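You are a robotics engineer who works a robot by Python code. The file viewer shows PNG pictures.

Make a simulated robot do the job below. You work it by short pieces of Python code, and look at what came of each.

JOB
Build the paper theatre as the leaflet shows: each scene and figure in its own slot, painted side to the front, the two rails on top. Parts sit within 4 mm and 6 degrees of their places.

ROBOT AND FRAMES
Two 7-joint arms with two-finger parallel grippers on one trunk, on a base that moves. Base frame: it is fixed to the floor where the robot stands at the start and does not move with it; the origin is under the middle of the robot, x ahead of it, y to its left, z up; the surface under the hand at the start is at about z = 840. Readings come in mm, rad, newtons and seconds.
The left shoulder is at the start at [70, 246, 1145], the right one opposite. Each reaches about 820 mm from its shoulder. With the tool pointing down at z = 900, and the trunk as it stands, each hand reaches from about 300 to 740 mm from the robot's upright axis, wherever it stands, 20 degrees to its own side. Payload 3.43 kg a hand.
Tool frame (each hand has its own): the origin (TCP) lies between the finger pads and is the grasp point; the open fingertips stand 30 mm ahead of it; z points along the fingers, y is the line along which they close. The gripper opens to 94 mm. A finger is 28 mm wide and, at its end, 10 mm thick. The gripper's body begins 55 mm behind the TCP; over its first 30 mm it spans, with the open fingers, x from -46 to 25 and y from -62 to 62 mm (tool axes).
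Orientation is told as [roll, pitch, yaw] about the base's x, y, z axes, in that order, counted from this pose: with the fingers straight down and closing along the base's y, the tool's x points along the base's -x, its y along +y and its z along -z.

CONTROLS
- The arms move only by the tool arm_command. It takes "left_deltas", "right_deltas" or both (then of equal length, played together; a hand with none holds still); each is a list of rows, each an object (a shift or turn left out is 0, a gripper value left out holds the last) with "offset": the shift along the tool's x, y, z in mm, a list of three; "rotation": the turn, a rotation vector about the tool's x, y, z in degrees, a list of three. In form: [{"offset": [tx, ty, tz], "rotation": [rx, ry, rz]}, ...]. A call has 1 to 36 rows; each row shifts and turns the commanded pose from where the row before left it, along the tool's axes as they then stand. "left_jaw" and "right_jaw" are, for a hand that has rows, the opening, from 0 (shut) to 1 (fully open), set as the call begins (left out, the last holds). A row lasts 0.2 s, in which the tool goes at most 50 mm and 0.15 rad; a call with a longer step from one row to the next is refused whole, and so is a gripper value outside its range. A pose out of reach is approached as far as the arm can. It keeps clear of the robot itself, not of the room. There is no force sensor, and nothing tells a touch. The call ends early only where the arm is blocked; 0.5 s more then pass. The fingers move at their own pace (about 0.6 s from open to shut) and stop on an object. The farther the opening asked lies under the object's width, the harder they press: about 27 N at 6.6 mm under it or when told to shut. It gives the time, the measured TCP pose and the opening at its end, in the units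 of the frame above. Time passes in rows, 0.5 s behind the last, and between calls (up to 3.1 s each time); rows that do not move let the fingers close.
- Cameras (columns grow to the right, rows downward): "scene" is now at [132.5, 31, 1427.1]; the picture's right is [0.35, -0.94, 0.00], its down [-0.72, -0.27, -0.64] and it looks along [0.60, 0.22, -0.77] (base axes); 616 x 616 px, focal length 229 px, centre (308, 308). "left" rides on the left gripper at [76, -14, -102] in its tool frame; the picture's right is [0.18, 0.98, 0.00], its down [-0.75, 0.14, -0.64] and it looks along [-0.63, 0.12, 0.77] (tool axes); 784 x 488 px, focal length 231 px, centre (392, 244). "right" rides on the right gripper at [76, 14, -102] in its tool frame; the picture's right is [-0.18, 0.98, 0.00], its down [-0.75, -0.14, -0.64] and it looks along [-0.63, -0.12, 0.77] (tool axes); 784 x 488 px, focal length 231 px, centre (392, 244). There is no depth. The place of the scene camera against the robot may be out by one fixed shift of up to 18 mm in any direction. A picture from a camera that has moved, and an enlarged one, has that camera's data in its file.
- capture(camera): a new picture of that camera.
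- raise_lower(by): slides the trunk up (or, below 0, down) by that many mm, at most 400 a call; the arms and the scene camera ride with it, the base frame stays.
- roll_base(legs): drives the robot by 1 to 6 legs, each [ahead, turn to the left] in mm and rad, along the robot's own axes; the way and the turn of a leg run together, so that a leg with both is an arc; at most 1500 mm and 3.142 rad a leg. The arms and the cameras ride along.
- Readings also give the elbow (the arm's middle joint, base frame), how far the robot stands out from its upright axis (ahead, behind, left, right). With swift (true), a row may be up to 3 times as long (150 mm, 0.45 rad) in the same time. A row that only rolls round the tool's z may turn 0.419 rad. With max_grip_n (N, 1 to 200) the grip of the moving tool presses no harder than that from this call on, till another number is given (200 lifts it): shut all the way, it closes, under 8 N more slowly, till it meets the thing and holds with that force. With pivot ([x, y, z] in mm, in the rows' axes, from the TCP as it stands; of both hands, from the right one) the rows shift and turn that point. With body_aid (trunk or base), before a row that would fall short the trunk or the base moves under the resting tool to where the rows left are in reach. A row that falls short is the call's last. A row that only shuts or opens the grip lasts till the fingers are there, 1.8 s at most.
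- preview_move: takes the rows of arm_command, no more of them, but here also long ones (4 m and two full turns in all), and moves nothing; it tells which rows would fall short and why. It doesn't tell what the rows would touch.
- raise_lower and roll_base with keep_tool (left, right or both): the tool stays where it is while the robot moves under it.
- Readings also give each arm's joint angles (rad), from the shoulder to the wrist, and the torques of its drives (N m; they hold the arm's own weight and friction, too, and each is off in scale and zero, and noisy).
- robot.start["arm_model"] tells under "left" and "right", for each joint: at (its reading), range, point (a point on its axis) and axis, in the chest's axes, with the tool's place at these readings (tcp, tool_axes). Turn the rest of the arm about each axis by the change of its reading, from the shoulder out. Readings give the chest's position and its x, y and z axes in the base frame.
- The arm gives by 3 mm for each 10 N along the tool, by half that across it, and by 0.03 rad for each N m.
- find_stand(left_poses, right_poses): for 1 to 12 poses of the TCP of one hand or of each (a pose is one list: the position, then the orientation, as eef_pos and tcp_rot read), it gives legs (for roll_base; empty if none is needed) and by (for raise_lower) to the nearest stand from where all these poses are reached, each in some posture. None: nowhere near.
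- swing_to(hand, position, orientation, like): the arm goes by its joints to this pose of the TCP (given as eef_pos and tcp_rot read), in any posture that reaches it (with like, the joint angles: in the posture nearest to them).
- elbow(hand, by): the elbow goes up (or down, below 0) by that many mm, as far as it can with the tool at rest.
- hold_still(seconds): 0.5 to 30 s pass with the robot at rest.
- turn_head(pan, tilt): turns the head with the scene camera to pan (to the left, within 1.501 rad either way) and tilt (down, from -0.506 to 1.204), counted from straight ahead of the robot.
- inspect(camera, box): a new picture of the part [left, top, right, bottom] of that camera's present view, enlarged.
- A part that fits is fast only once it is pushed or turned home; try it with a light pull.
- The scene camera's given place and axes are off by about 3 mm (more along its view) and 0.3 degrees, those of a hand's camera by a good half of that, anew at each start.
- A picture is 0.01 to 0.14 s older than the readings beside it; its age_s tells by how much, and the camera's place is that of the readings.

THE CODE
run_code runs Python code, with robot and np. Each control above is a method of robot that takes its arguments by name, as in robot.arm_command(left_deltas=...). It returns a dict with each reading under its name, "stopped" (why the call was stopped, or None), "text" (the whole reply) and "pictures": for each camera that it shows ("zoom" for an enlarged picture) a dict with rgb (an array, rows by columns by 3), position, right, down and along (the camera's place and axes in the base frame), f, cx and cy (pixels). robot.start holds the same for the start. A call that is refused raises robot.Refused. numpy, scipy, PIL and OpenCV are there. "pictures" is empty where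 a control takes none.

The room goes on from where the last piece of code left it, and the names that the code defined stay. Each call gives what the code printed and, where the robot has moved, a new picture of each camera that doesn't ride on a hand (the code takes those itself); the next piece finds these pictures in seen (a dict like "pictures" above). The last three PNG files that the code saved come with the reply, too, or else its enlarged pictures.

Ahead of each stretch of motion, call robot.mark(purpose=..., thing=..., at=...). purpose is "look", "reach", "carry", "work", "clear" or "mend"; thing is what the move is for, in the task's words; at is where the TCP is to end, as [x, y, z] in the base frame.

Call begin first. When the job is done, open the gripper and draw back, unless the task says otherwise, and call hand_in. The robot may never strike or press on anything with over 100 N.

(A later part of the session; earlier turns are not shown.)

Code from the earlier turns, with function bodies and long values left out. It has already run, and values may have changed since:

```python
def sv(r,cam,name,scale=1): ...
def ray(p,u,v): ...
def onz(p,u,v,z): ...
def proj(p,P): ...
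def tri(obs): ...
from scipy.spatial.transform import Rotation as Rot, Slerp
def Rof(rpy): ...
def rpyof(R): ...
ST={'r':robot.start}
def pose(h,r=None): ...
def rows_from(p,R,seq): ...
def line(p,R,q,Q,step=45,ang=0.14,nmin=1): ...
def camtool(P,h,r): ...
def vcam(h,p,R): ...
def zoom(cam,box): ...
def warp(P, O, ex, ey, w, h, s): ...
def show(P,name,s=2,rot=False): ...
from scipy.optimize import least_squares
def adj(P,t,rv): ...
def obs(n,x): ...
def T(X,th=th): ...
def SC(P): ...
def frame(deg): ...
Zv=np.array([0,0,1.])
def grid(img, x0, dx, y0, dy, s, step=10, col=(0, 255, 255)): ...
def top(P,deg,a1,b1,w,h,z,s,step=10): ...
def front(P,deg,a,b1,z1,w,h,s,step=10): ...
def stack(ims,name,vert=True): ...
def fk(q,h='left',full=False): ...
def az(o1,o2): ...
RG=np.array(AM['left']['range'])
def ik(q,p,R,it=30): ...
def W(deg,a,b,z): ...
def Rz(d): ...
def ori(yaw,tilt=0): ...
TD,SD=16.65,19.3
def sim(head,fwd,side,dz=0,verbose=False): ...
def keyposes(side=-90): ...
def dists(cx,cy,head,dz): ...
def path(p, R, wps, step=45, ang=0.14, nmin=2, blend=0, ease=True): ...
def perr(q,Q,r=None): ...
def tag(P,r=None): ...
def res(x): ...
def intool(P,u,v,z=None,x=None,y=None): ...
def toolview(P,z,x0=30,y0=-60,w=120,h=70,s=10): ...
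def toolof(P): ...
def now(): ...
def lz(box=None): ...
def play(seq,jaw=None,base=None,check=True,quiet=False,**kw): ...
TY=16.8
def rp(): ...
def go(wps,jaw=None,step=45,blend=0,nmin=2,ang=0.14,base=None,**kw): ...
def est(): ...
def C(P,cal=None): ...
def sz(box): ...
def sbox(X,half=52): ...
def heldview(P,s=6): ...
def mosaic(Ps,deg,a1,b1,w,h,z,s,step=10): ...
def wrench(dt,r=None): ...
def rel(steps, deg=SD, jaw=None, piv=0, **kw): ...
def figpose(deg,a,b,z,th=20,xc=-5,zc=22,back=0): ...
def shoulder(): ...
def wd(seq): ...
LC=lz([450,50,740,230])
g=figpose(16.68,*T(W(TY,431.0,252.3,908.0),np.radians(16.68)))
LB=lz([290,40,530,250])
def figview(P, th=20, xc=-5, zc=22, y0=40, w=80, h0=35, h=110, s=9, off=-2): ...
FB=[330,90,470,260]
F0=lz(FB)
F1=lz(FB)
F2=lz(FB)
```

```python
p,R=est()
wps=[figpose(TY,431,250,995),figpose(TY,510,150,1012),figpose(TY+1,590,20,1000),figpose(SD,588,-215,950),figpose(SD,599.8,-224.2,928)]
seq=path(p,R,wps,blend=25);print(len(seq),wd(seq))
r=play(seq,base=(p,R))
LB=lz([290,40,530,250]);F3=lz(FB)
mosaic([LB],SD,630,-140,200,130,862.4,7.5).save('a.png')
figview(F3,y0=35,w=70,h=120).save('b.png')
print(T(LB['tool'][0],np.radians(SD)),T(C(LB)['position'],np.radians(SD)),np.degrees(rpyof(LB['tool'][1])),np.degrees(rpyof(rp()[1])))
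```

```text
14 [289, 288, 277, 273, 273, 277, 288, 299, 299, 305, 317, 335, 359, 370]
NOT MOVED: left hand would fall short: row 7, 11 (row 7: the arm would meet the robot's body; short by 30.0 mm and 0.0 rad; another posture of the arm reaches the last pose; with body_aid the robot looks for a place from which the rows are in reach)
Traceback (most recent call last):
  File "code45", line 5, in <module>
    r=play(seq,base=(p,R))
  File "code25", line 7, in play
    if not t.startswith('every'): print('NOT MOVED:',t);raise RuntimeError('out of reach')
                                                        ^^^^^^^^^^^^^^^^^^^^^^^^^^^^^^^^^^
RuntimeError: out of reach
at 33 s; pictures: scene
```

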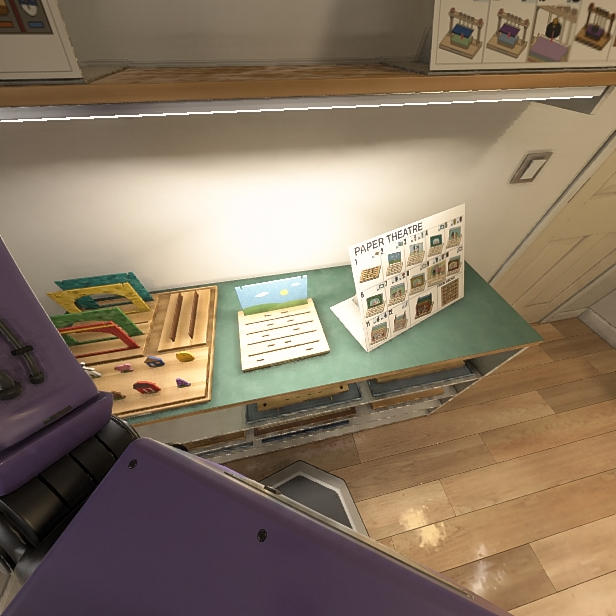

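```python
def pv(seq,base):
    t=robot.preview_move(left_deltas=rows_from(*base,seq))['text'].split('\n')[0];return t[:170]
def fp(deg,a,b,z,th=20,**k): return figpose(deg,a,b,z,th=th,**k)
p,R=est()
cands={}
for name,mid in {
 'A':[fp(TY,435,250,995,15),fp(TY,520,150,1012,8),fp(TY,600,20,1000,8),fp(SD,585,-150,975,14)],
 'B':[fp(TY,435,250,995,20),fp(TY,530,140,1012,20),fp(TY,630,30,1000,20),fp(SD,590,-130,985,20)],
 'C':[fp(TY,435,250,995,12),fp(TY,520,150,1012,0),fp(TY,580,20,1000,0),fp(SD,580,-150,975,8)],
 }.items():
    seq=path(p,R,mid+[fp(SD,588,-220,950),fp(SD,599.8,-224.2,928)],blend=25);cands[name]=seq
    print(name,len(seq),wd(seq),pv(seq,(p,R)))
```

```text
A 15 [293, 303, 302, 307, 317, 322, 331, 344, 349, 341, 338, 340, 347, 361, 370] left hand would fall short: row 11 (row 11: the arm would meet the robot's body; short by 32.0 mm and 0.017 rad; another posture of the arm reaches the last pose; with bo
B 15 [290, 291, 283, 280, 283, 293, 308, 328, 333, 323, 318, 323, 339, 361, 370] left hand would fall short: row 10 (row 10: the arm would meet the robot's body; short by 22.0 mm and 0.0 rad; another posture of the arm reaches the last pose; with body
C 14 [295, 310, 316, 330, 343, 346, 353, 361, 355, 352, 354, 354, 361, 370] left hand would fall short: row 13 (row 13: the arm would meet the robot's body; short by 21.0 mm and 0.052 rad; another posture of the arm reaches the last pose; with bo
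at 33 s; pictures: scene
```

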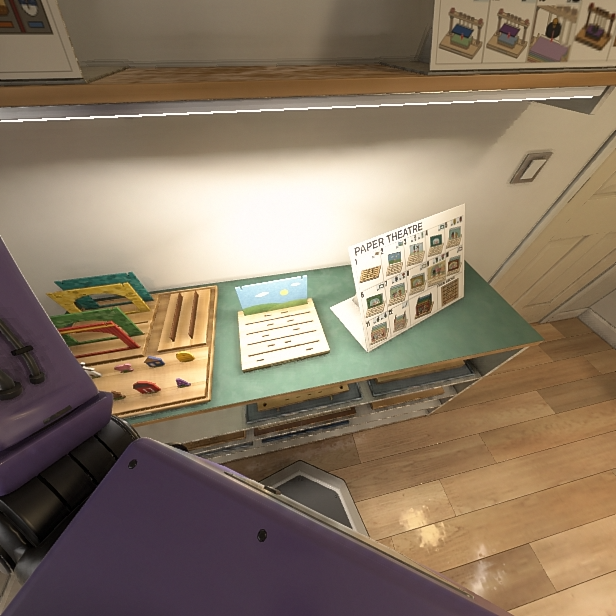

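```python
def chest():
    r=ST['r'];return np.array(r['chest position']),np.array(r['chest axes']).T
def tochest(p,R):
    c,M=chest();return M.T@(p-c),M.T@R
def swivel(q):
    p,R,P,Ax=fk(q,full=True);u=P[5]-P[1];u/=np.linalg.norm(u);e=P[3]-P[1];e-=u*(e@u)
    z=Zv-u*u[2];z/=np.linalg.norm(z);l=np.cross(z,u)
    return np.degrees(np.arctan2(e@l,e@z))
def iks(q,p,R,sw):
    def f(q):
        p0,R_=fk(q);return np.r_[(p-p0)/100,Rot.from_matrix(R@R_.T).as_rotvec(),np.radians(swivel(q)-sw)]
    s=least_squares(f,q);return s.x,np.abs(s.fun).max()
def family(p,R,q0,sws):
    pc,Rc=tochest(p,R);q=np.array(q0,float)
    for sw in sws:
        q,e=iks(q,pc,Rc,sw);ok=(q>RG[:,0]).all() and (q<RG[:,1]).all()
        print('  sw',sw,q,'ok' if ok else 'LIMIT','' if e<1e-3 else 'nosol','elbow(chest)',fk(q,full=True)[2][3].round())
qn=np.array(ST['r']['left_joint angles']);print(swivel(qn),swivel(np.array([2.52,0.35,0.2,1.65,-0.18,-1.14,-0.39])))
print('rack');family(*est(),qn,[-30,-15,0,15,30,45,60])
print('slot');family(*fp(SD,599.8,-224.2,928),[2.5,0.3,0.2,2,-1,-0.6,1],[60,45,30,15,0,-15])
```

```text
-29.78539317144382 22.958081753138234
rack
  sw -30 [ 2.63  0.32 -1.61  2.38  1.63 -0.97 -1.92] ok  elbow(chest) [199. 365. 232.]
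  sw -15 [ 2.9   0.31 -1.63  2.38  1.35 -0.71 -1.89] ok  elbow(chest) [133. 362. 260.]
  sw 0 [ 3.16  0.29 -1.65  2.38  0.94 -0.49 -1.7 ] LIMIT  elbow(chest) [ 62. 357. 269.]
  sw 15 [ 3.43  0.27 -1.66  2.38  0.24 -0.36 -1.17] LIMIT  elbow(chest) [ -9. 351. 260.]
  sw 30 [ 3.69  0.24 -1.67  2.38 -0.51 -0.43 -0.48] LIMIT  elbow(chest) [-75. 344. 232.]
  sw 45 [ 3.95  0.22 -1.67  2.38 -0.9  -0.62 -0.08] LIMIT  elbow(chest) [-132.  338.  189.]
  sw 60 [ 4.21  0.19 -1.66  2.38 -1.08 -0.87  0.13] LIMIT  elbow(chest) [-175.  331.  132.]
slot
  sw 60 [ 2.35  0.91  0.61  2.07 -1.3  -1.32  2.02] ok  elbow(chest) [222. 465. 117.]
  sw 45 [ 2.52  0.7   0.38  2.07 -1.23 -1.06  1.94] ok  elbow(chest) [225. 425. 169.]
  sw 30 [ 2.61  0.48  0.23  2.07 -1.12 -0.82  1.83] ok  elbow(chest) [228. 373. 209.]
  sw 15 [ 2.65  0.24  0.1   2.07 -0.92 -0.59  1.63] ok  elbow(chest) [230. 313. 234.]
  sw 0 [ 2.66  0.   -0.01  2.07 -0.49 -0.4   1.24] ok  elbow(chest) [231. 248. 243.]
  sw -15 [ 2.64 -0.23 -0.12  2.07  0.27 -0.35  0.57] ok  elbow(chest) [231. 183. 234.]
at 33 s; pictures: none, as the robot has not moved
```

```python
p,R=est()
for name,mid,step in [
 ('A',[fp(TY,435,250,995,15),fp(TY,520,150,1012,8),fp(TY,600,20,1000,8),fp(SD,585,-150,975,14)],28),
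 ('C',[fp(TY,435,250,995,12),fp(TY,520,150,1012,0),fp(TY,580,20,1000,0),fp(SD,580,-150,975,8)],28),
 ('D',[fp(TY,435,250,995,12),fp(TY,520,150,1012,0),fp(TY,580,20,1000,-8),fp(SD,570,-190,985,-5)],45),
 ('E',[fp(TY,435,250,995,12),fp(TY-25,520,150,1012,0),fp(TY-40,580,20,1000,0),fp(SD-30,570,-190,985,0)],45),
 ]:
    seq=path(p,R,mid+[fp(SD,588,-220,950),fp(SD,599.8,-224.2,928)],blend=25,step=step);cands[name]=seq
    print(name,len(seq),pv(seq,(p,R)))
def swingsim(qa,qb,n=12):
    c,M=chest()
    for t in np.linspace(0,1,n):
        q=qa+(qb-qa)*t;pp,RR,P,_=fk(q,full=True);pw=c+M@pp;Rw=M@RR
        print('  ',T(pw,np.radians(TY)).round(),'tab',T(pw+Rw@np.array([15,0,78]),np.radians(TY)).round(),np.degrees(rpyof(Rw)).round(),'elbow',T(c+M@P[3],np.radians(TY)).round())
qa,_=iks(qn,*tochest(*fp(TY,431,250,1000)),-30)
qb,_=iks(np.array([2.61,0.48,0.23,2.07,-1.12,-0.82,1.83]),*tochest(*fp(SD,560,-224,990)),25)
print(qa,qb);swingsim(qa,qb)
```

```text
A 22 every row is in reach
C 22 every row is in reach
D 16 every row is in reach
E 25 left hand would fall short: row 6, 7, 8, 9, 10, 11, 12, 13, 14, 15, 16, 17, 18 (row 6: the arm would meet the robot's body; short by 22.0 mm and 0.035 rad; another postur
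[ 2.64  0.13 -1.72  2.36  1.43 -1.12 -1.64] [ 2.85  0.39  0.22  2.19 -0.86 -0.86  1.73]
   [ 419.  250. 1019.] tab [431. 250. 941.] [  0. -20.  17.] elbow [ 365.  -21. 1396.]
   [424. 205. 985.] tab [422. 192. 907.] [-10.  -9.  20.] elbow [ 368.  -14. 1395.]
   [424. 164. 961.] tab [407. 144. 886.] [-14.   3.  21.] elbow [ 370.   -8. 1393.]
   [423. 129. 945.] tab [392. 109. 874.] [-14.  13.  20.] elbow [ 372.   -4. 1392.]
   [426. 100. 934.] tab [384.  84. 868.] [-10.  21.  19.] elbow [ 373.    1. 1391.]
   [434.  74. 927.] tab [387.  66. 863.] [-4. 25. 19.] elbow [ 374.    4. 1391.]
   [449.  47. 923.] tab [402.  48. 859.] [ 2. 25. 19.] elbow [ 374.    8. 1390.]
   [470.  15. 924.] tab [428.  25. 857.] [ 8. 21. 18.] elbow [ 373.   11. 1391.]
   [496. -25. 930.] tab [464.  -9. 859.] [12. 13. 17.] elbow [ 371.   14. 1392.]
   [523. -75. 945.] tab [504. -58. 869.] [12.  3. 17.] elbow [ 369.   18. 1393.]
   [ 544. -134.  970.] tab [ 542. -122.  892.] [ 8. -9. 17.] elbow [ 366.   21. 1394.]
   [ 557. -200. 1009.] tab [ 570. -199.  931.] [  0. -20.  19.] elbow [ 362.   26. 1396.]
at 33 s; pictures: scene
```

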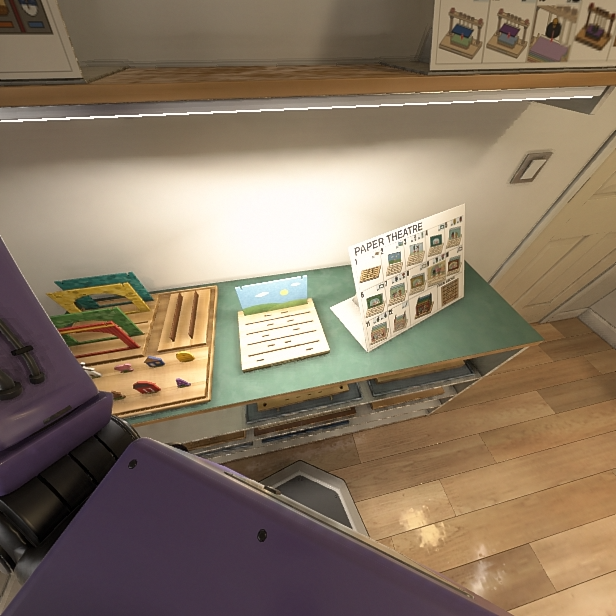

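```python
p,R=est()
seq=cands['C'];print(pv(seq+[fp(SD,600,-224.2,z) for z in (922,915,908)],(p,R)))
r=play(seq,base=(p,R));print(swivel(np.array(r['left_joint angles'])))
LB=lz([290,40,530,250]);F3=lz(FB)
mosaic([LB],SD,630,-140,200,130,862.4,7.5).save('a.png')
figview(F3,y0=35,w=70,h=120).save('b.png')
def info(P,deg): print('tcp',T(P['tool'][0],np.radians(deg)),'cam',T(C(P)['position'],np.radians(deg)),'rpy',np.degrees(rpyof(P['tool'][1])),np.degrees(rpyof(rp()[1])))
info(LB,SD)
```

```text
every row is in reach
rows 22 stop None err(a,b,z) [-1.9   0.57 -2.66] [ 0.01  0.19 -0.02] (at reply [-4.01  0.78 -3.06] ) gap 22.8 
   q [ 2.64 -0.29 -0.14  2.08  0.46 -0.36  0.41] tq [14.7   1.45 -3.43 -4.04 -0.13  0.52  0.05] elbow [346.4, -60.9, 1373.6] t 38.6
-18.488190582673276
tcp [ 585.69 -223.58  944.31] cam [ 478.5  -238.23 1014.22] rpy [  0.01 -19.81  19.28] [  0.06 -19.77  19.37]
at 39 s; pictures: scene, a.png, b.png
```

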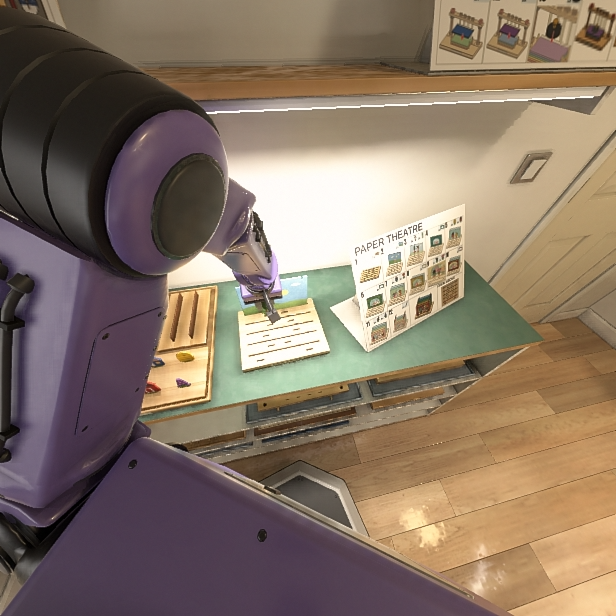

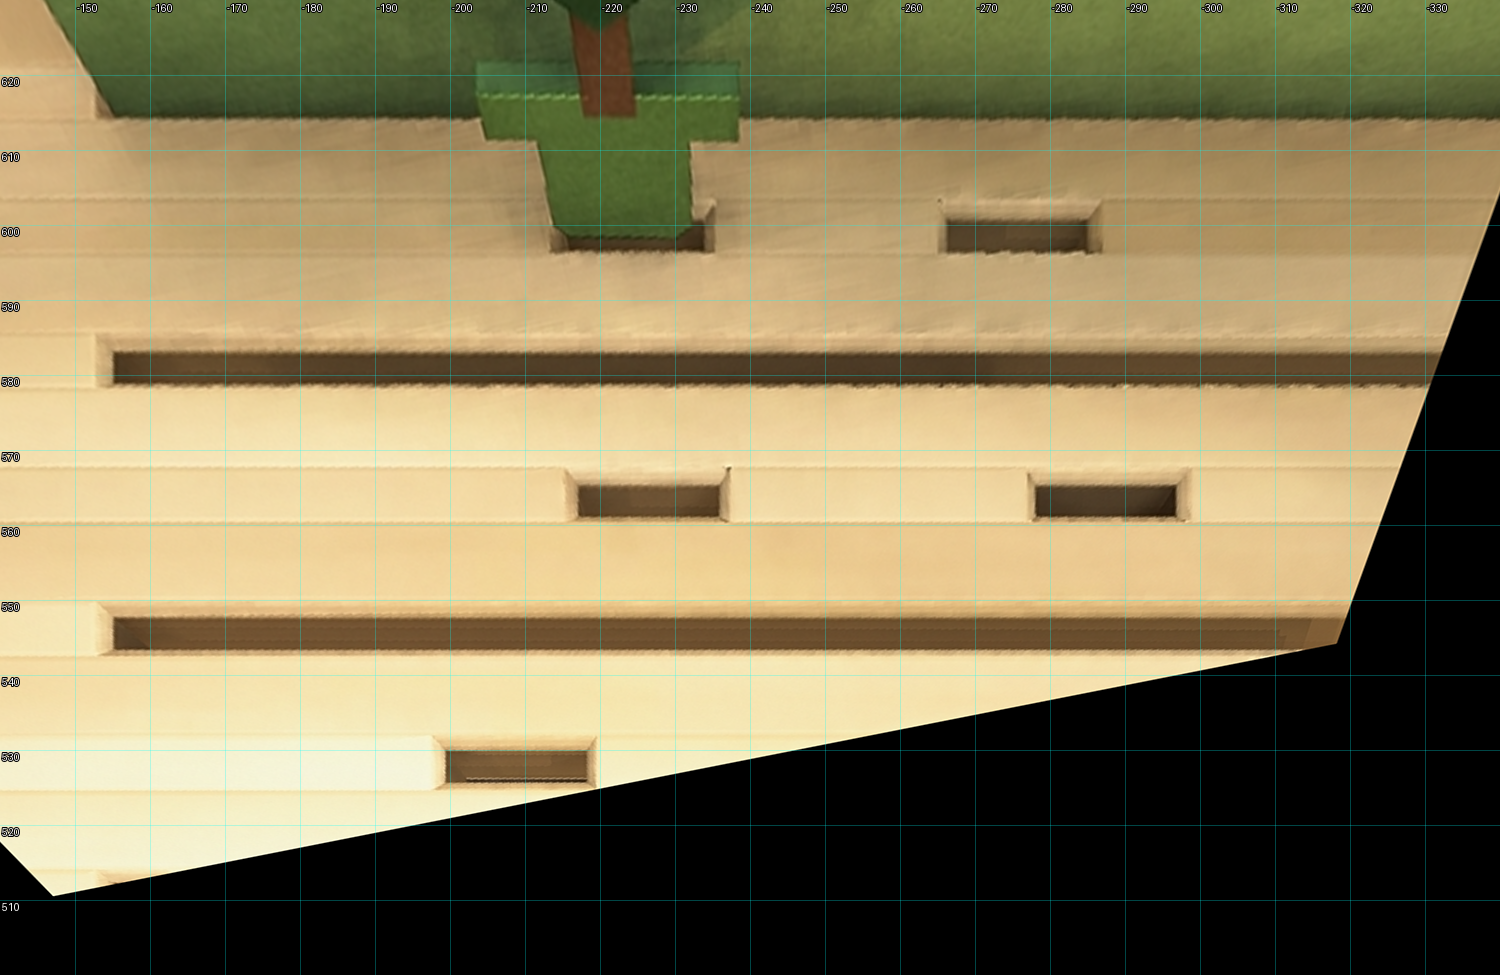

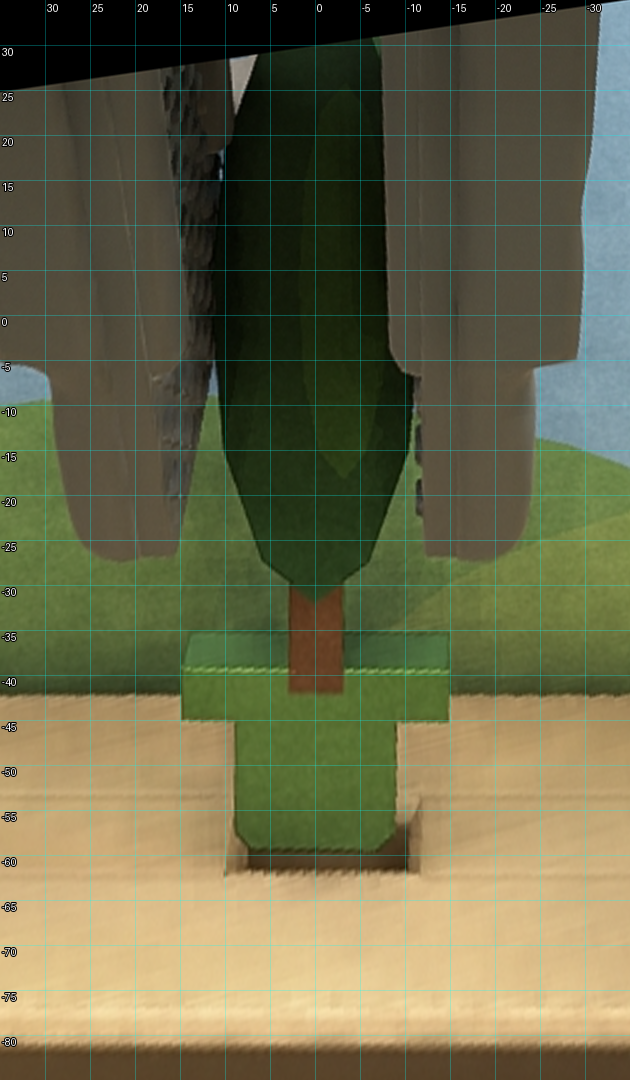

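```python
r=rel([(2.4,-0.5,-0.5),(0,0,-2)])
LB=lz([290,40,530,250]);F3=lz(FB)
mosaic([LB],SD,630,-140,200,130,861.4,7.5).save('a.png')
figview(F3,y0=35,w=70,h=120).save('b.png');info(LB,SD)
```

```text
rows 2 stop None err(a,b,z) [1.78 1.18 2.4 ] [-0.03  0.08 -0.1 ] (at reply [1.11 1.37 1.8 ] ) gap 22.8 
   q [ 2.63 -0.29 -0.15  2.07  0.46 -0.36  0.41] tq [14.72  0.94 -3.18 -3.98 -0.07  0.52  0.1 ] elbow [345.0, -60.2, 1373.6] t 39.3
tcp [ 588.84 -222.82  944.  ] cam [ 481.77 -237.36 1014.12] rpy [ -0.   -19.7   19.23] [  0.06 -19.65  19.25]
at 39 s; pictures: scene, a.png, b.png
```

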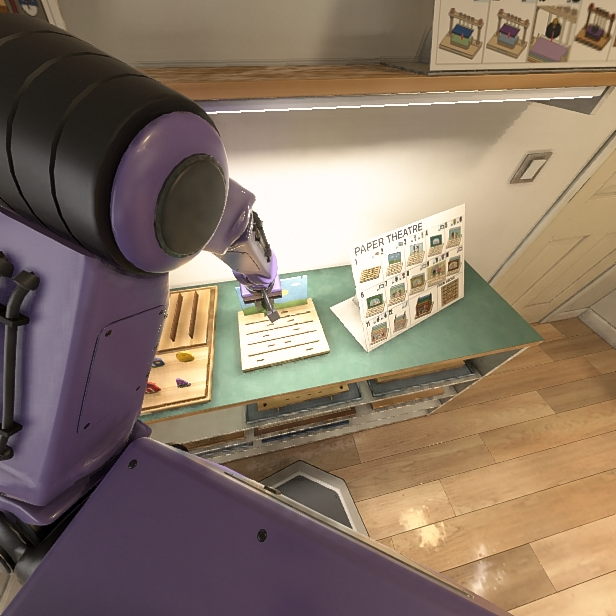

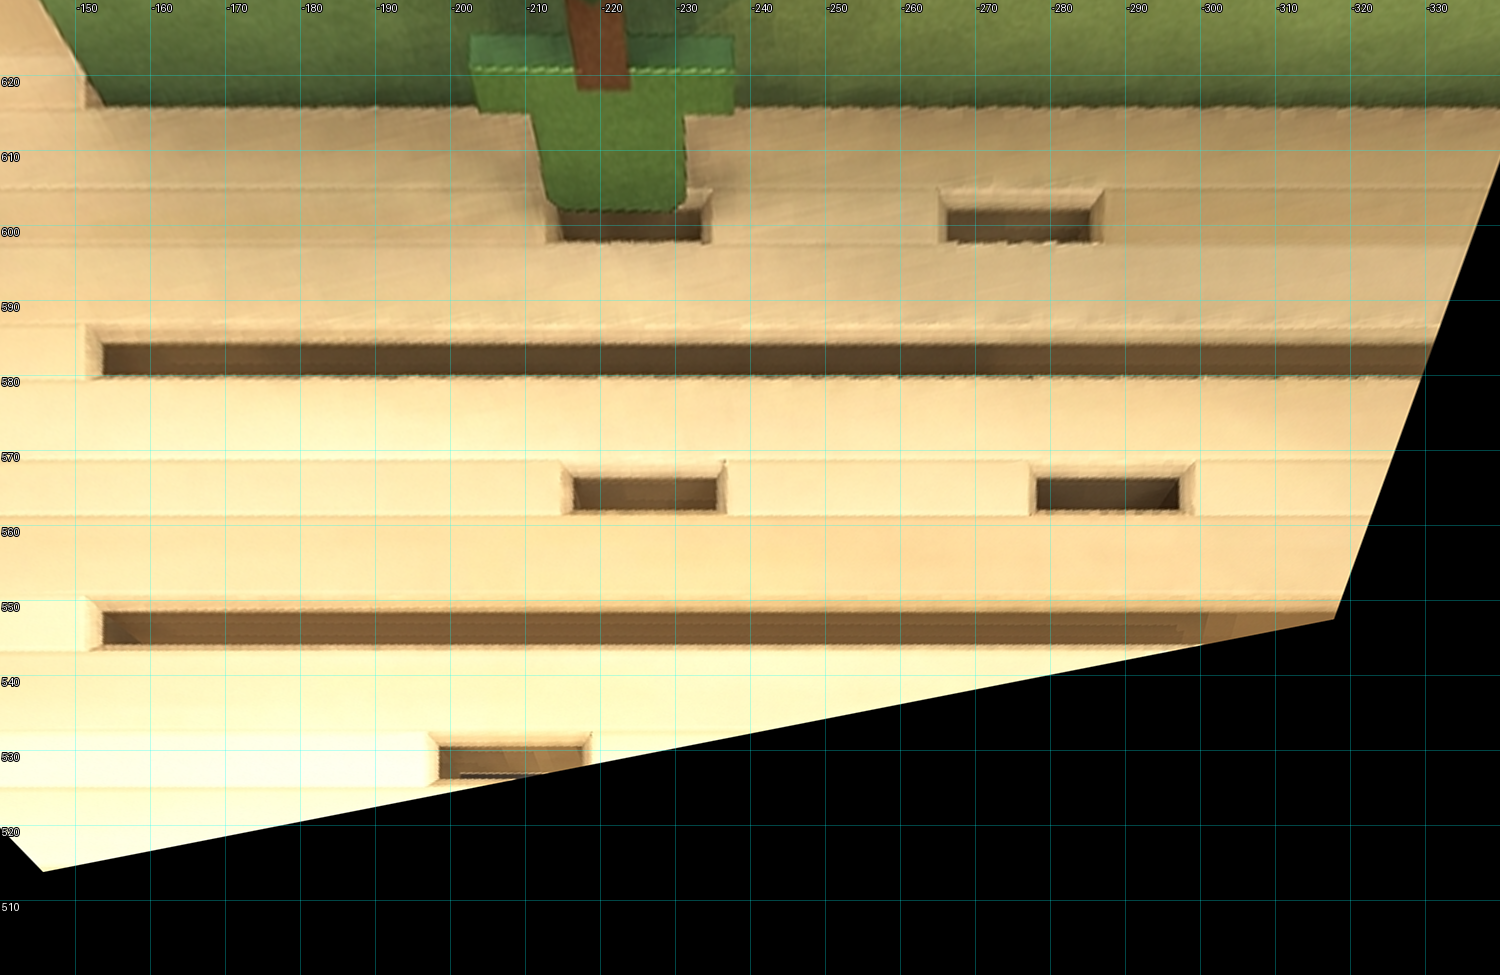

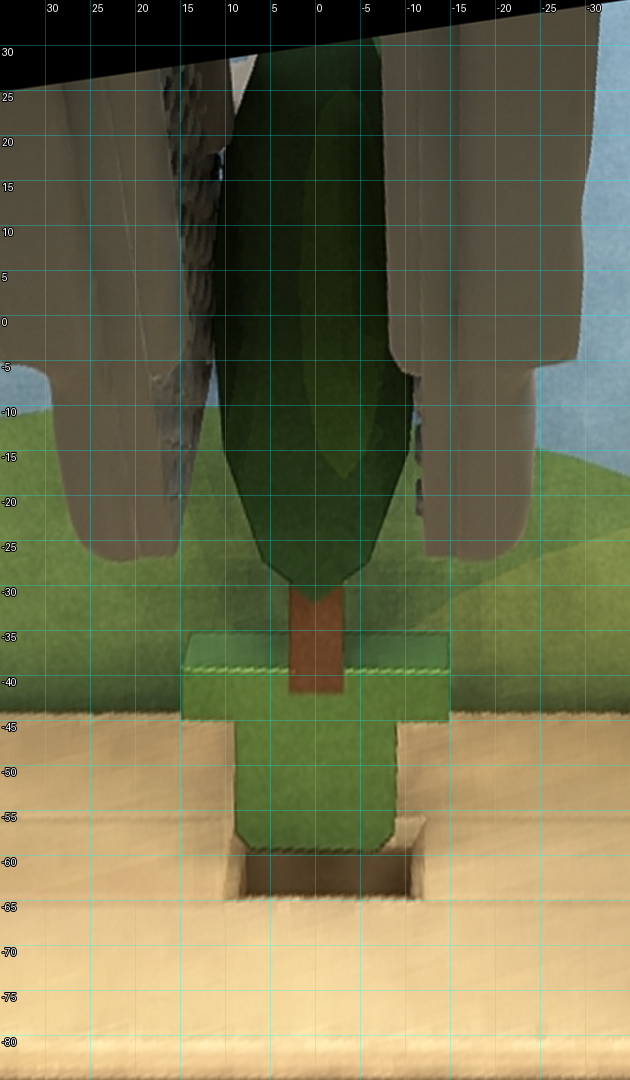

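```python
from scipy.ndimage import map_coordinates,gaussian_filter
SCN={'sky':81,'teal':45,'green':9,'yellow':-27,'red':-63}
FIG={'poplar':(63,30),'mill':(63,-22),'barn':(27,28),'hay':(27,-34),'house':(-9,46),'orange':(-9,-45),'sheep':(-45,36),'pig':(-45,-12),'purple':(-83,70),'rabbit':(-83,-66)}
DIM=dict(hw=2.2,hl=9.55,HL=100.6,c=1.45)
FILLED={'sky'}
STG=dict(o=W(SD,537.5,-254.1,862.0),R=Rz(SD))
def projN(P,X):
    q=X-np.array(P['position']);w=q@np.array(P['along'])
    return np.stack([P['cx']+P['f']*(q@np.array(P['right']))/w,P['cy']+P['f']*(q@np.array(P['down']))/w],-1)
def stage_slots(skip=()):
    L=[(u,0,DIM['hw'],DIM['HL']) for n,u in SCN.items() if n not in FILLED and n not in skip]
    return L+[(u,v,DIM['hw'],DIM['hl']) for n,(u,v) in FIG.items() if n not in FILLED and n not in skip]
def edge_samples(slots,camloc):
    X=[];N=[];c=DIM['c']
    for u,v,hw,hl in slots:
        items=[((u+s*hw,v+t),(s,0)) for s in(-1,1) for t in np.arange(-hl+2.5,hl-2,3 if hl<20 else 6)]+[((u+t,v+s*hl),(0,s)) for s in(-1,1) for t in(-1,-0.35,0.35,1)]
        for (a,b),n in items:
            x=np.array([a,b,-c]);n=np.array([*n,0.]);d=camloc-x
            k=c/d[2]*d
            if k@n>c: x=x+k-(k@n-c)*n
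            X.append(x);N.append(n)
    return np.array(X),np.array(N)
def fit_slots(Ps,slots,o,R,coarse=6,verbose=True,rotsig=0.002):
    o=o.copy();R=R.copy();Cs=[C(P) for P in Ps]
    G=[gaussian_filter(P['rgb'][...,0].astype(float),0.7) for P in Ps]
    def prof(k,X,N,ts):
        uv=projN(Cs[k],o+(X[:,None]+N[:,None]*ts[None,:,None])@R.T)
        return map_coordinates(G[k],[uv[...,1]-.5,uv[...,0]-.5],order=1,cval=np.nan)
    SM=[edge_samples(slots,R.T@(c['position']-o)) for c in Cs]
    if coarse:
        best=(-1,0,0);ts=np.array([-.7,.7])
        for ax in (0,1,0):
            sc=[];ds=np.arange(-coarse,coarse+.1,.4)
            for d in ds:
                t=0
                for k,(X,N) in enumerate(SM):
                    m=N[:,ax]!=0;pr=prof(k,X[m]+np.eye(3)[ax]*d,N[m],ts);t+=np.nansum(np.clip(pr[:,1]-pr[:,0],0,90))
                sc.append(t)
            o=o+R[:,ax]*ds[int(np.argmax(sc))]
    R00=R.copy()
    for rng in (1.6,1.0,0.6,0.5):
        ob=[]
        for k,(X,N) in enumerate(SM):
            ts=np.arange(-rng-.2,rng+.21,.05);pr=prof(k,X,N,ts);g=pr[:,8:]-pr[:,:-8];tc=ts[4:-4]
            ok=~np.isnan(g).any(1);g=np.nan_to_num(g);i=g.argmax(1);gm=g.max(1)
            w=np.clip(g-0.6*gm[:,None],0,None)*(np.abs(tc[None]-tc[i][:,None])<.5);t=(w*tc).sum(1)/(w.sum(1)+1e-9)
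            lo=np.nan_to_num(prof(k,X+N*t[:,None],N,np.array([-.9,.9])))
            ok&=(i>0)&(i<len(tc)-1)&(lo[:,1]-lo[:,0]>45)&(lo[:,1]>110)
            Y=o+(X+N*t[:,None])@R.T;ob.append((k,X[ok],N[ok],Y[ok]-Cs[k]['position']))
        def rs(x):
            R2=Rot.from_rotvec(x[3:]).as_matrix()@R;o2=o+x[:3];out=[]
            for k,X,N,D in ob:
                c=R2.T@(Cs[k]['position']-o2);d=D@R2;Y=c+d*((X[:,2]-c[2])/d[:,2])[:,None]
                out.append(((Y-X)*N).sum(1)/0.12*np.where(N[:,1]!=0,1.5,1))
            return np.r_[np.concatenate(out),R2[:2,2]/rotsig*5]
        s=least_squares(rs,np.zeros(6),loss='cauchy',x_scale=[1,1,1,.005,.005,.005])
        o=o+s.x[:3];R=Rot.from_rotvec(s.x[3:]).as_matrix()@R
    if verbose: print('fit n',[(int((N[:,0]!=0).sum()),int((N[:,1]!=0).sum())) for _,_,N,_ in ob],'med',round(float(np.median(np.abs(s.fun))*.12),3),'o',T(o,np.radians(SD)),'rpy',Rot.from_matrix(R).as_euler('xyz',degrees=True))
    return o,R
def held(P,ht,y=0,off=-2,th=20,xc=-5,zc=22):
    # middle of the held figure's thickness at height ht over the contact point
    p,R=P['tool'];t=np.radians(th);upv=np.array([-np.sin(t),0,-np.cos(t)]);av=np.array([-np.cos(t),0,np.sin(t)])
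    return p+R@(np.array([xc,y,zc])+upv*ht+av*(off+2))
o,Rs=fit_slots([LB],stage_slots(),STG['o'],STG['R'])
print(Rs.T@(held(LB,-59.85,-0.17,-1.64)-o)-[63,30,0])
LW=lz([200,0,600,250])
o,Rs=fit_slots([LW],stage_slots(),STG['o'],STG['R'])
print(Rs.T@(held(LB,-59.85,-0.17,-1.64)-o)-[63,30,0])
```

```text
fit n [(149, 45)] med 0.037 o [ 537.55 -253.89  862.2 ] rpy [ 0.03  0.11 19.3 ]
[0.46 0.88 3.03]
fit n [(188, 60)] med 0.036 o [ 537.57 -253.87  862.16] rpy [ 0.01  0.08 19.31]
[0.44 0.86 3.04]
at 39 s; pictures: 218_zoom.png
```

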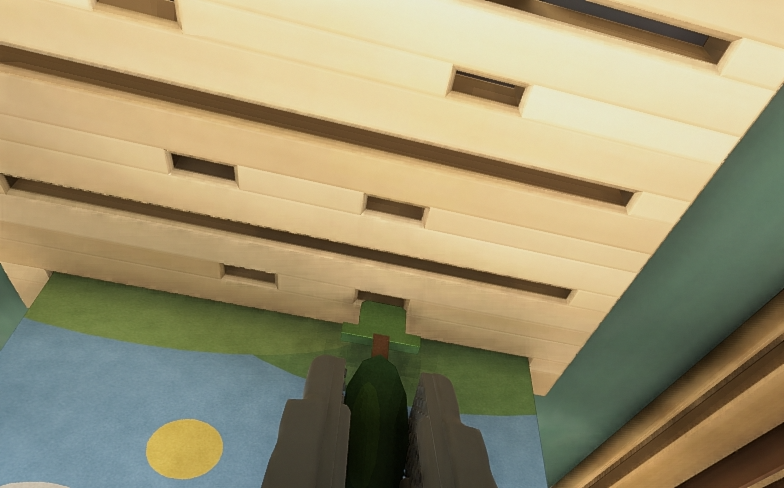

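```python
def look_fig(name,ht,y,off,th=20,xc=-5,zc=22,save=True):
    P=lz([200,0,600,250]);o,Rs=fit_slots([P],stage_slots(),STG['o'],STG['R'],coarse=5);STG['o']=o;STG['R']=Rz(Rot.from_matrix(Rs).as_euler('xyz',degrees=True)[2])
    d=Rs.T@(held(P,ht,y,off,th,xc,zc)-o)-[*FIG[name],0]
    e=Rot.from_matrix(Rs.T@P['tool'][1]@ori(0,th).T).as_rotvec(degrees=True)
    print(name,'tab offset',d,'turn',e)
    F=lz(FB)
    if save: figview(F,th,xc,zc,y0=35,w=70,h=120).save('b.png')
    return d,e,F
r=rel([(-0.4,-0.85,-0.5),(0,0,-3),(0,0,-3.5)])
d,e,F=look_fig('poplar',-59.85,-0.17,-1.64)
```

```text
rows 3 stop None err(a,b,z) [ 0.61 -0.29 -0.51] [ 0.04 -0.06  0.09] (at reply [-1.33 -0.38 -1.2 ] ) gap 22.8 
   q [ 2.61 -0.28 -0.14  2.07  0.46 -0.34  0.41] tq [16.51  1.11 -3.98 -4.31 -0.37  0.96  0.05] elbow [349.2, -56.8, 1370.4] t 40.6
fit n [(195, 58)] med 0.041 o [ 538.14 -253.52  861.55] rpy [ 0.09 -0.02 19.41]
poplar tab offset [-0.15 -0.55 -4.3 ] turn [-0.02  0.28 -0.06]
at 41 s; pictures: scene, b.png
```

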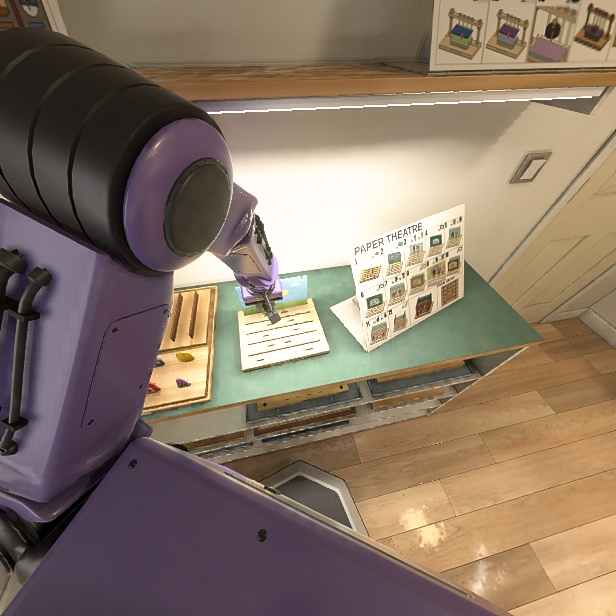

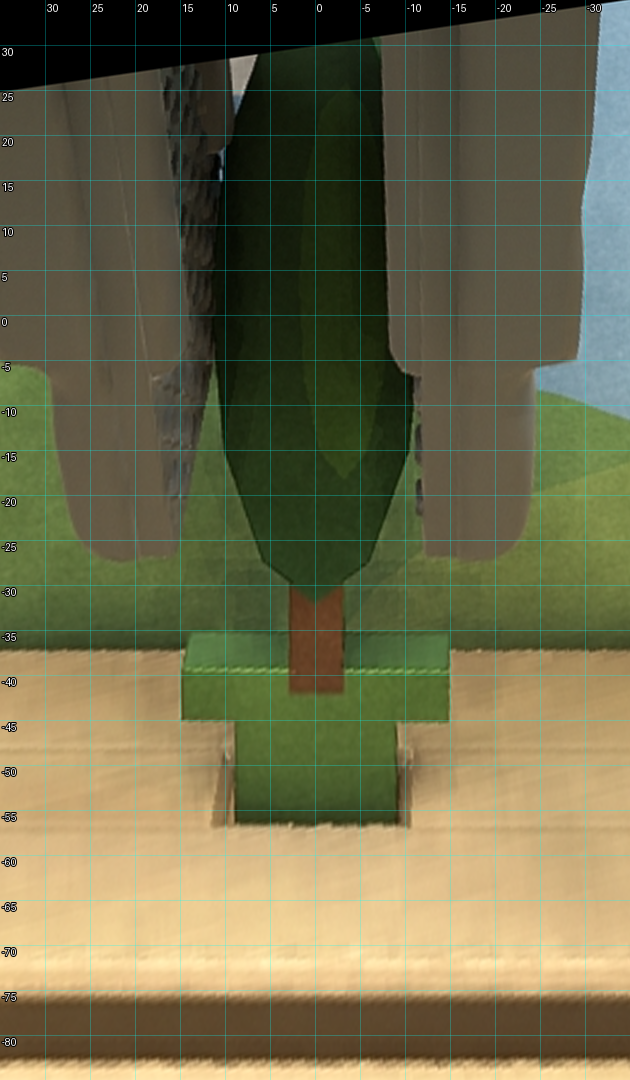

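```python
r=rel([(0.1,0.3,-5),(0,0,-5)])
d,e,F=look_fig('poplar',-59.85,-0.17,-1.64)
```

```text
rows 2 stop None err(a,b,z) [-0.95 -0.26  0.61] [-0.12 -0.48 -0.04] (at reply [-0.5   0.41  1.46] ) gap 22.8 
   q [ 2.58 -0.28 -0.14  2.07  0.46 -0.3   0.4 ] tq [14.26  0.76 -2.79 -3.57 -0.06  0.59  0.12] elbow [357.4, -63.1, 1368.9] t 41.6
fit n [(197, 52)] med 0.037 o [ 536.47 -254.32  860.87] rpy [-0.05  0.   19.32]
poplar tab offset [  0.17   0.17 -13.18] turn [-0.05 -0.12 -0.06]
at 42 s; pictures: scene, b.png
```

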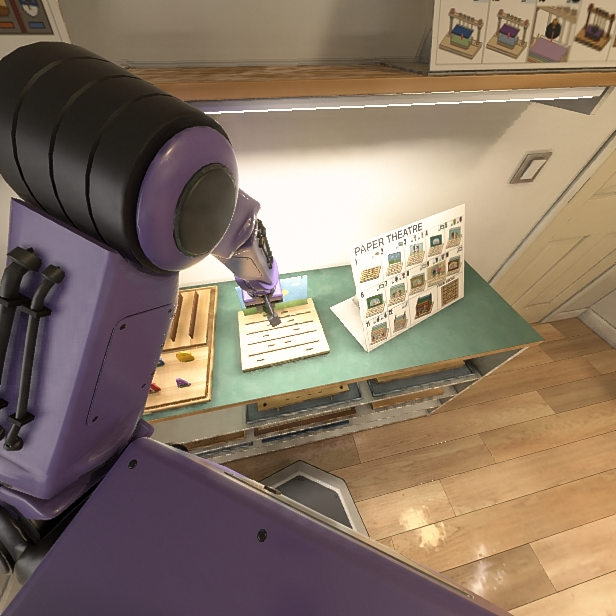

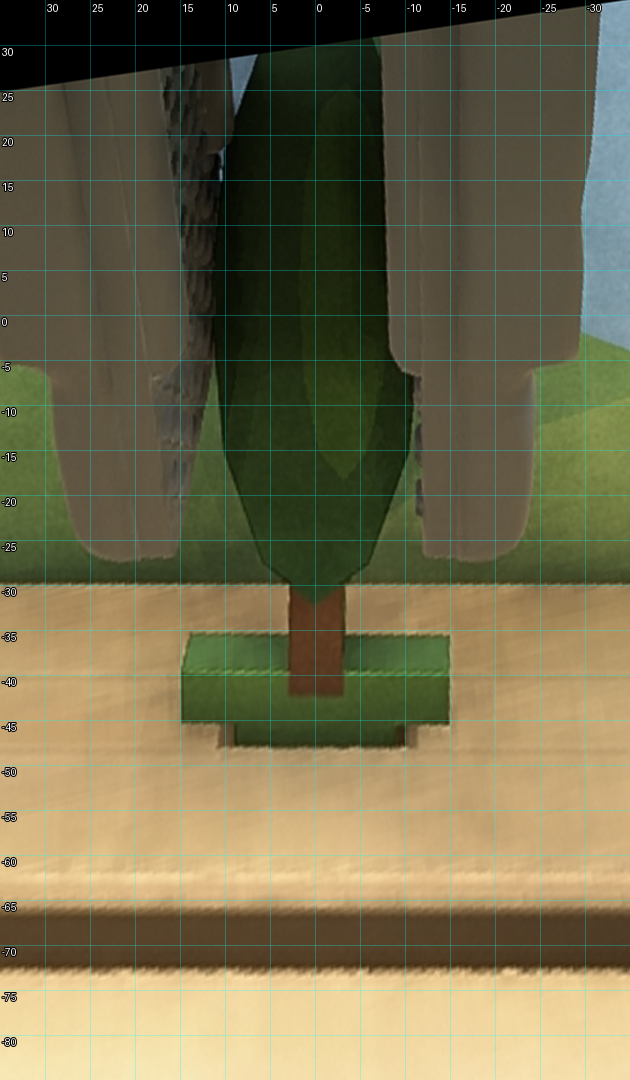

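```python
def tryplay(cands,base,jaw=None,extra=None):
    for seq in cands:
        t=pv(seq+(extra or []),base)
        if t.startswith('every'): return play(seq,base=base,jaw=jaw,check=False)
        print('skip',len(seq),t)
    raise RuntimeError('no path')
p,R=est();ea,eb=frame(SD)
out=p-ea*28+Zv*50
mid=[(out,R),fp(SD,565,-130,985,8),fp(TY,575,20,1000,0),fp(TY,510,150,1005,4),fp(TY,470,248,975,16)]
hv=fp(TY,501,251.8,896,xc=-8,back=35)
cs=[path(p,R,mid+[hv],blend=20,step=s) for s in (45,36,28)]
print([pv(c+[fp(TY,501,251.8,896,xc=-8)],(p,R)) for c in cs],wd(cs[0]))
```

```text
['every row is in reach', 'every row is in reach', 'every row is in reach'] [359, 342, 337, 337, 341, 351, 352, 336, 326, 320, 313, 315, 319, 322]
at 42 s; pictures: scene
```

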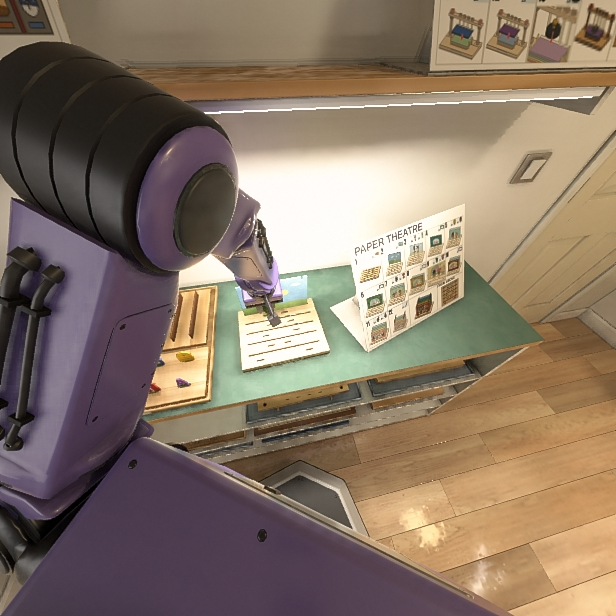

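```python
robot.mark(purpose='clear',thing='poplar figure',at=list(map(float,out)))
r=rel([(0,0,0)],jaw=56)
FILLED.add('poplar')
robot.mark(purpose='reach',thing='windmill figure',at=list(map(float,fp(TY,501,251.8,896,xc=-8)[0])))
b=est();r=tryplay([path(*b,mid+[hv],blend=20,step=s) for s in (45,36,28)],b)
LB=lz([290,40,530,250]);LW=lz([200,0,600,250])
mosaic([LW],TY,540,385,390,160,860.3,4).save('a.png')
front(C(LB),TY,499,350,945,200,95,7.5).save('b.png');info(LB,TY)
SA=sz(sbox(W(SD,600,-254,900),56));show(SA,'c.png',1.3)
```

```text
rows 1 stop None err(a,b,z) [-0.38 -0.24 -0.37] [-0.04 -0.01 -0.04] (at reply [-1.16 -0.37 -1.28] ) gap 55.8 
   q [ 2.58 -0.28 -0.14  2.07  0.46 -0.3   0.4 ] tq [15.37  1.46 -3.19 -3.79 -0.09  0.42  0.07] elbow [355.6, -64.5, 1365.3] t 42.1
rows 14 stop None err(a,b,z) [ 3.78 -0.25  0.36] [0.07 0.1  0.02] (at reply [ 1.59 -0.04  0.27] ) gap 55.8 
   q [ 2.9   0.35 -1.47  2.26  1.26 -0.62 -1.7 ] tq [ 3.5  -6.88 -2.04 -3.51  0.28  0.11  0.04] elbow [308.1, 164.5, 1399.8] t 45.7
tcp [477.77 251.63 947.18] cam [ 370.49  236.84 1016.92] rpy [  0.07 -19.9   16.8 ] [  0.11 -19.88  16.9 ]
at 46 s; pictures: scene, a.png, b.png, c.png
```

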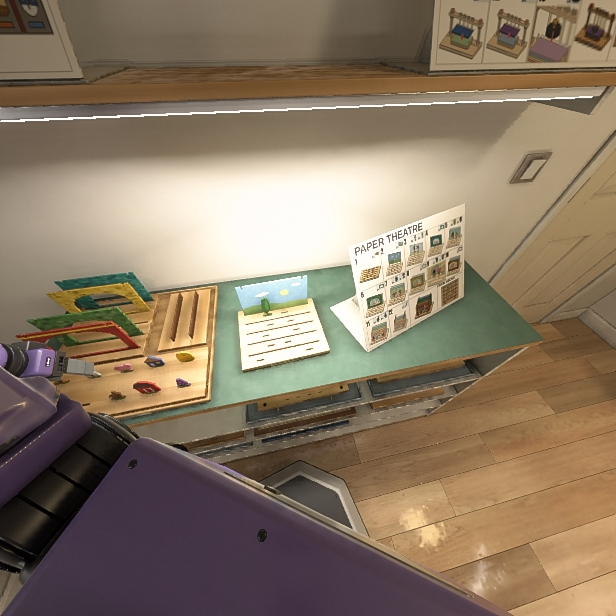

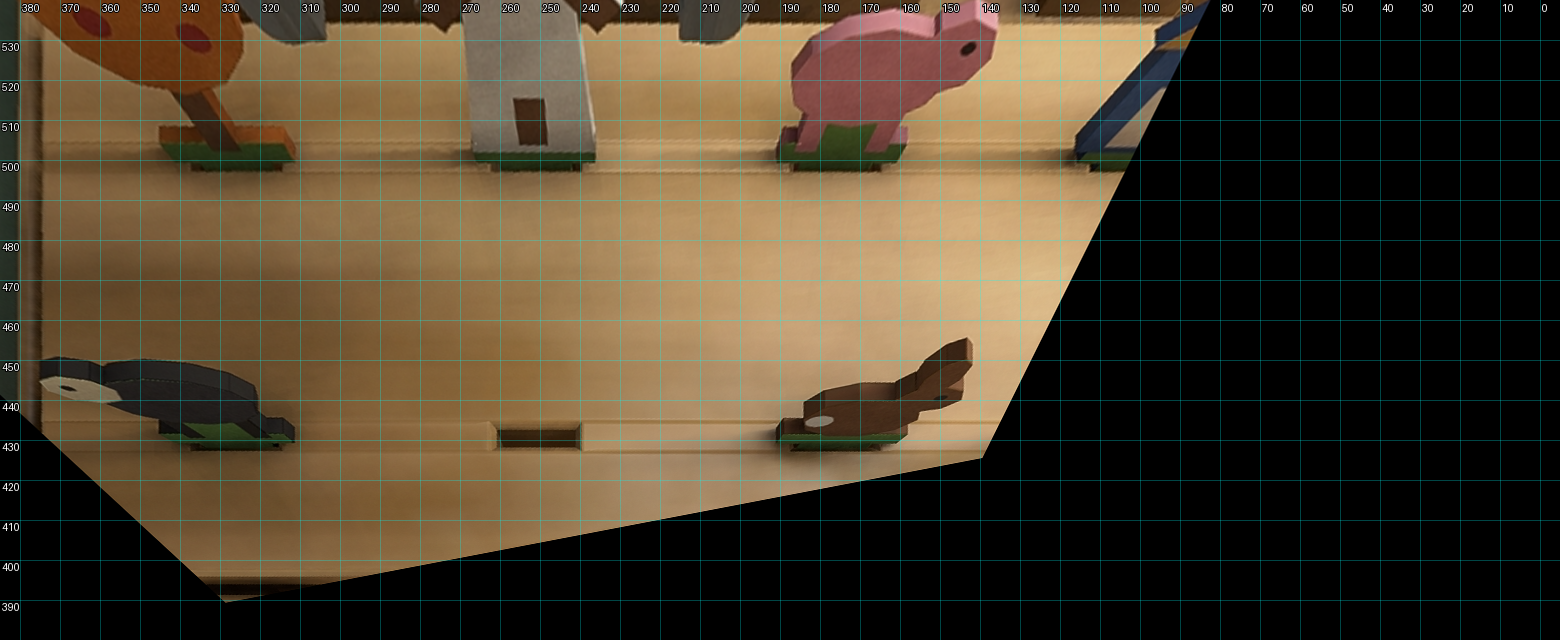

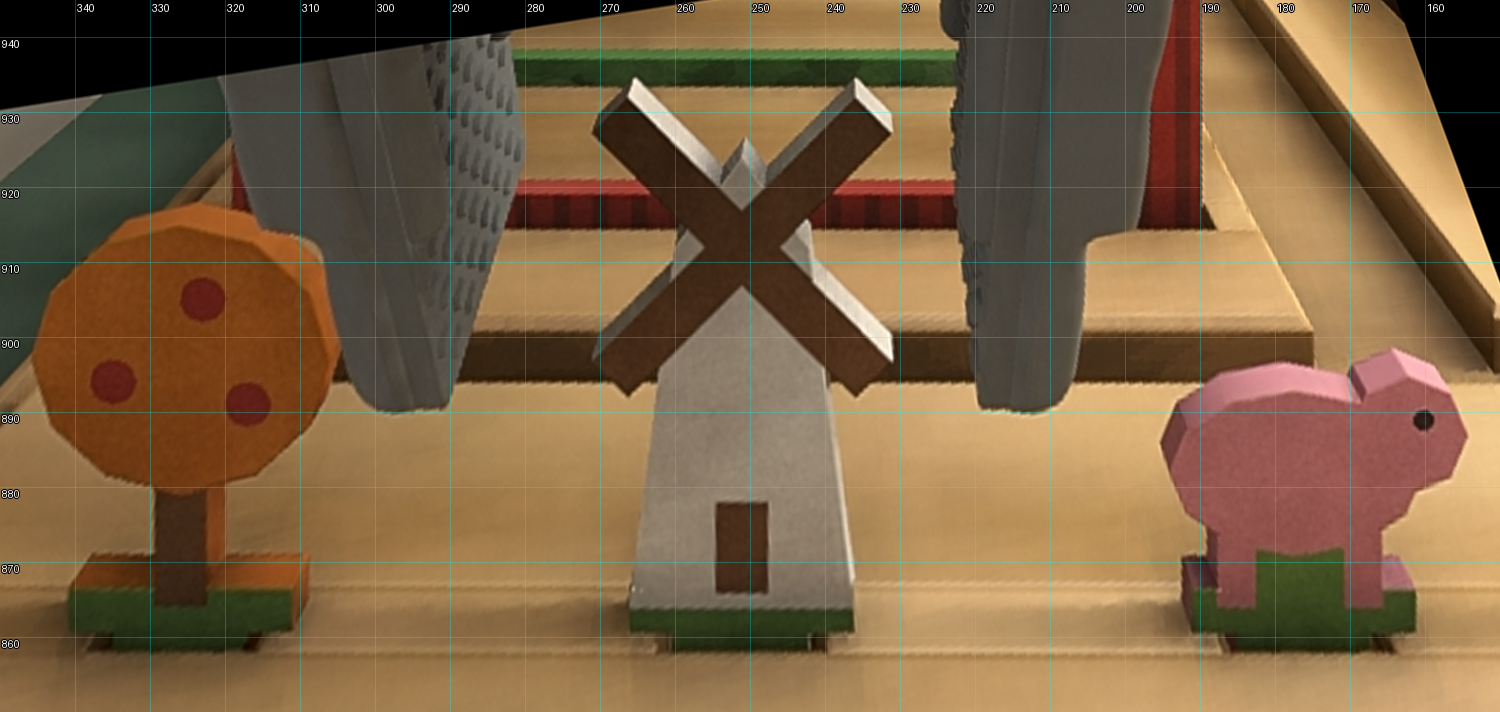

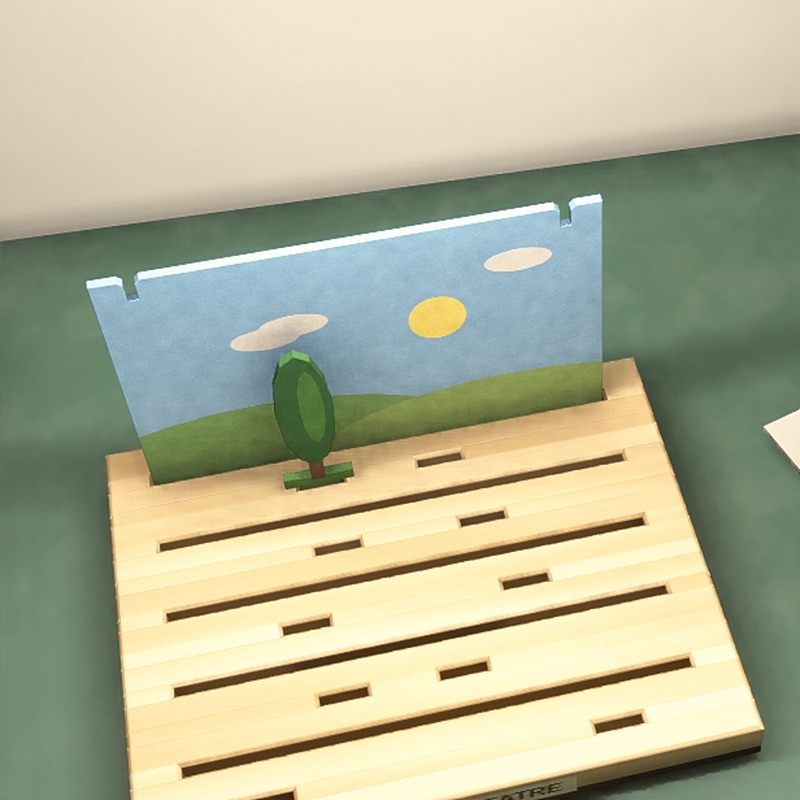

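```python
g=fp(TY,501.2,251.05,896.6,xc=-8)
r=go([g],jaw=48,step=14,base=LB['tool'])
LB=lz([290,40,530,250]);F0=lz(FB)
front(C(LB),TY,499.2,350,945,200,95,7.5).save('a.png');info(LB,TY)
figview(F0,xc=-8,y0=35,w=70,h0=40,h=100).save('b.png')
```

```text
rows 4 stop None err(a,b,z) [ 0.35  0.33 -0.7 ] [0.09 0.13 0.06] (at reply [-1.13 -1.05  0.26] ) gap 47.9 
   q [ 2.81  0.45 -1.41  2.23  1.46 -0.62 -1.86] tq [ 3.17 -7.3  -2.26 -3.53  0.27  0.07  0.07] elbow [334.7, 180.7, 1379.2] t 46.9
tcp [486.5  251.39 913.83] cam [379.26 236.49 983.62] rpy [  0.1  -19.87  16.83] [  0.11 -19.88  16.9 ]
at 47 s; pictures: scene, a.png, b.png
```

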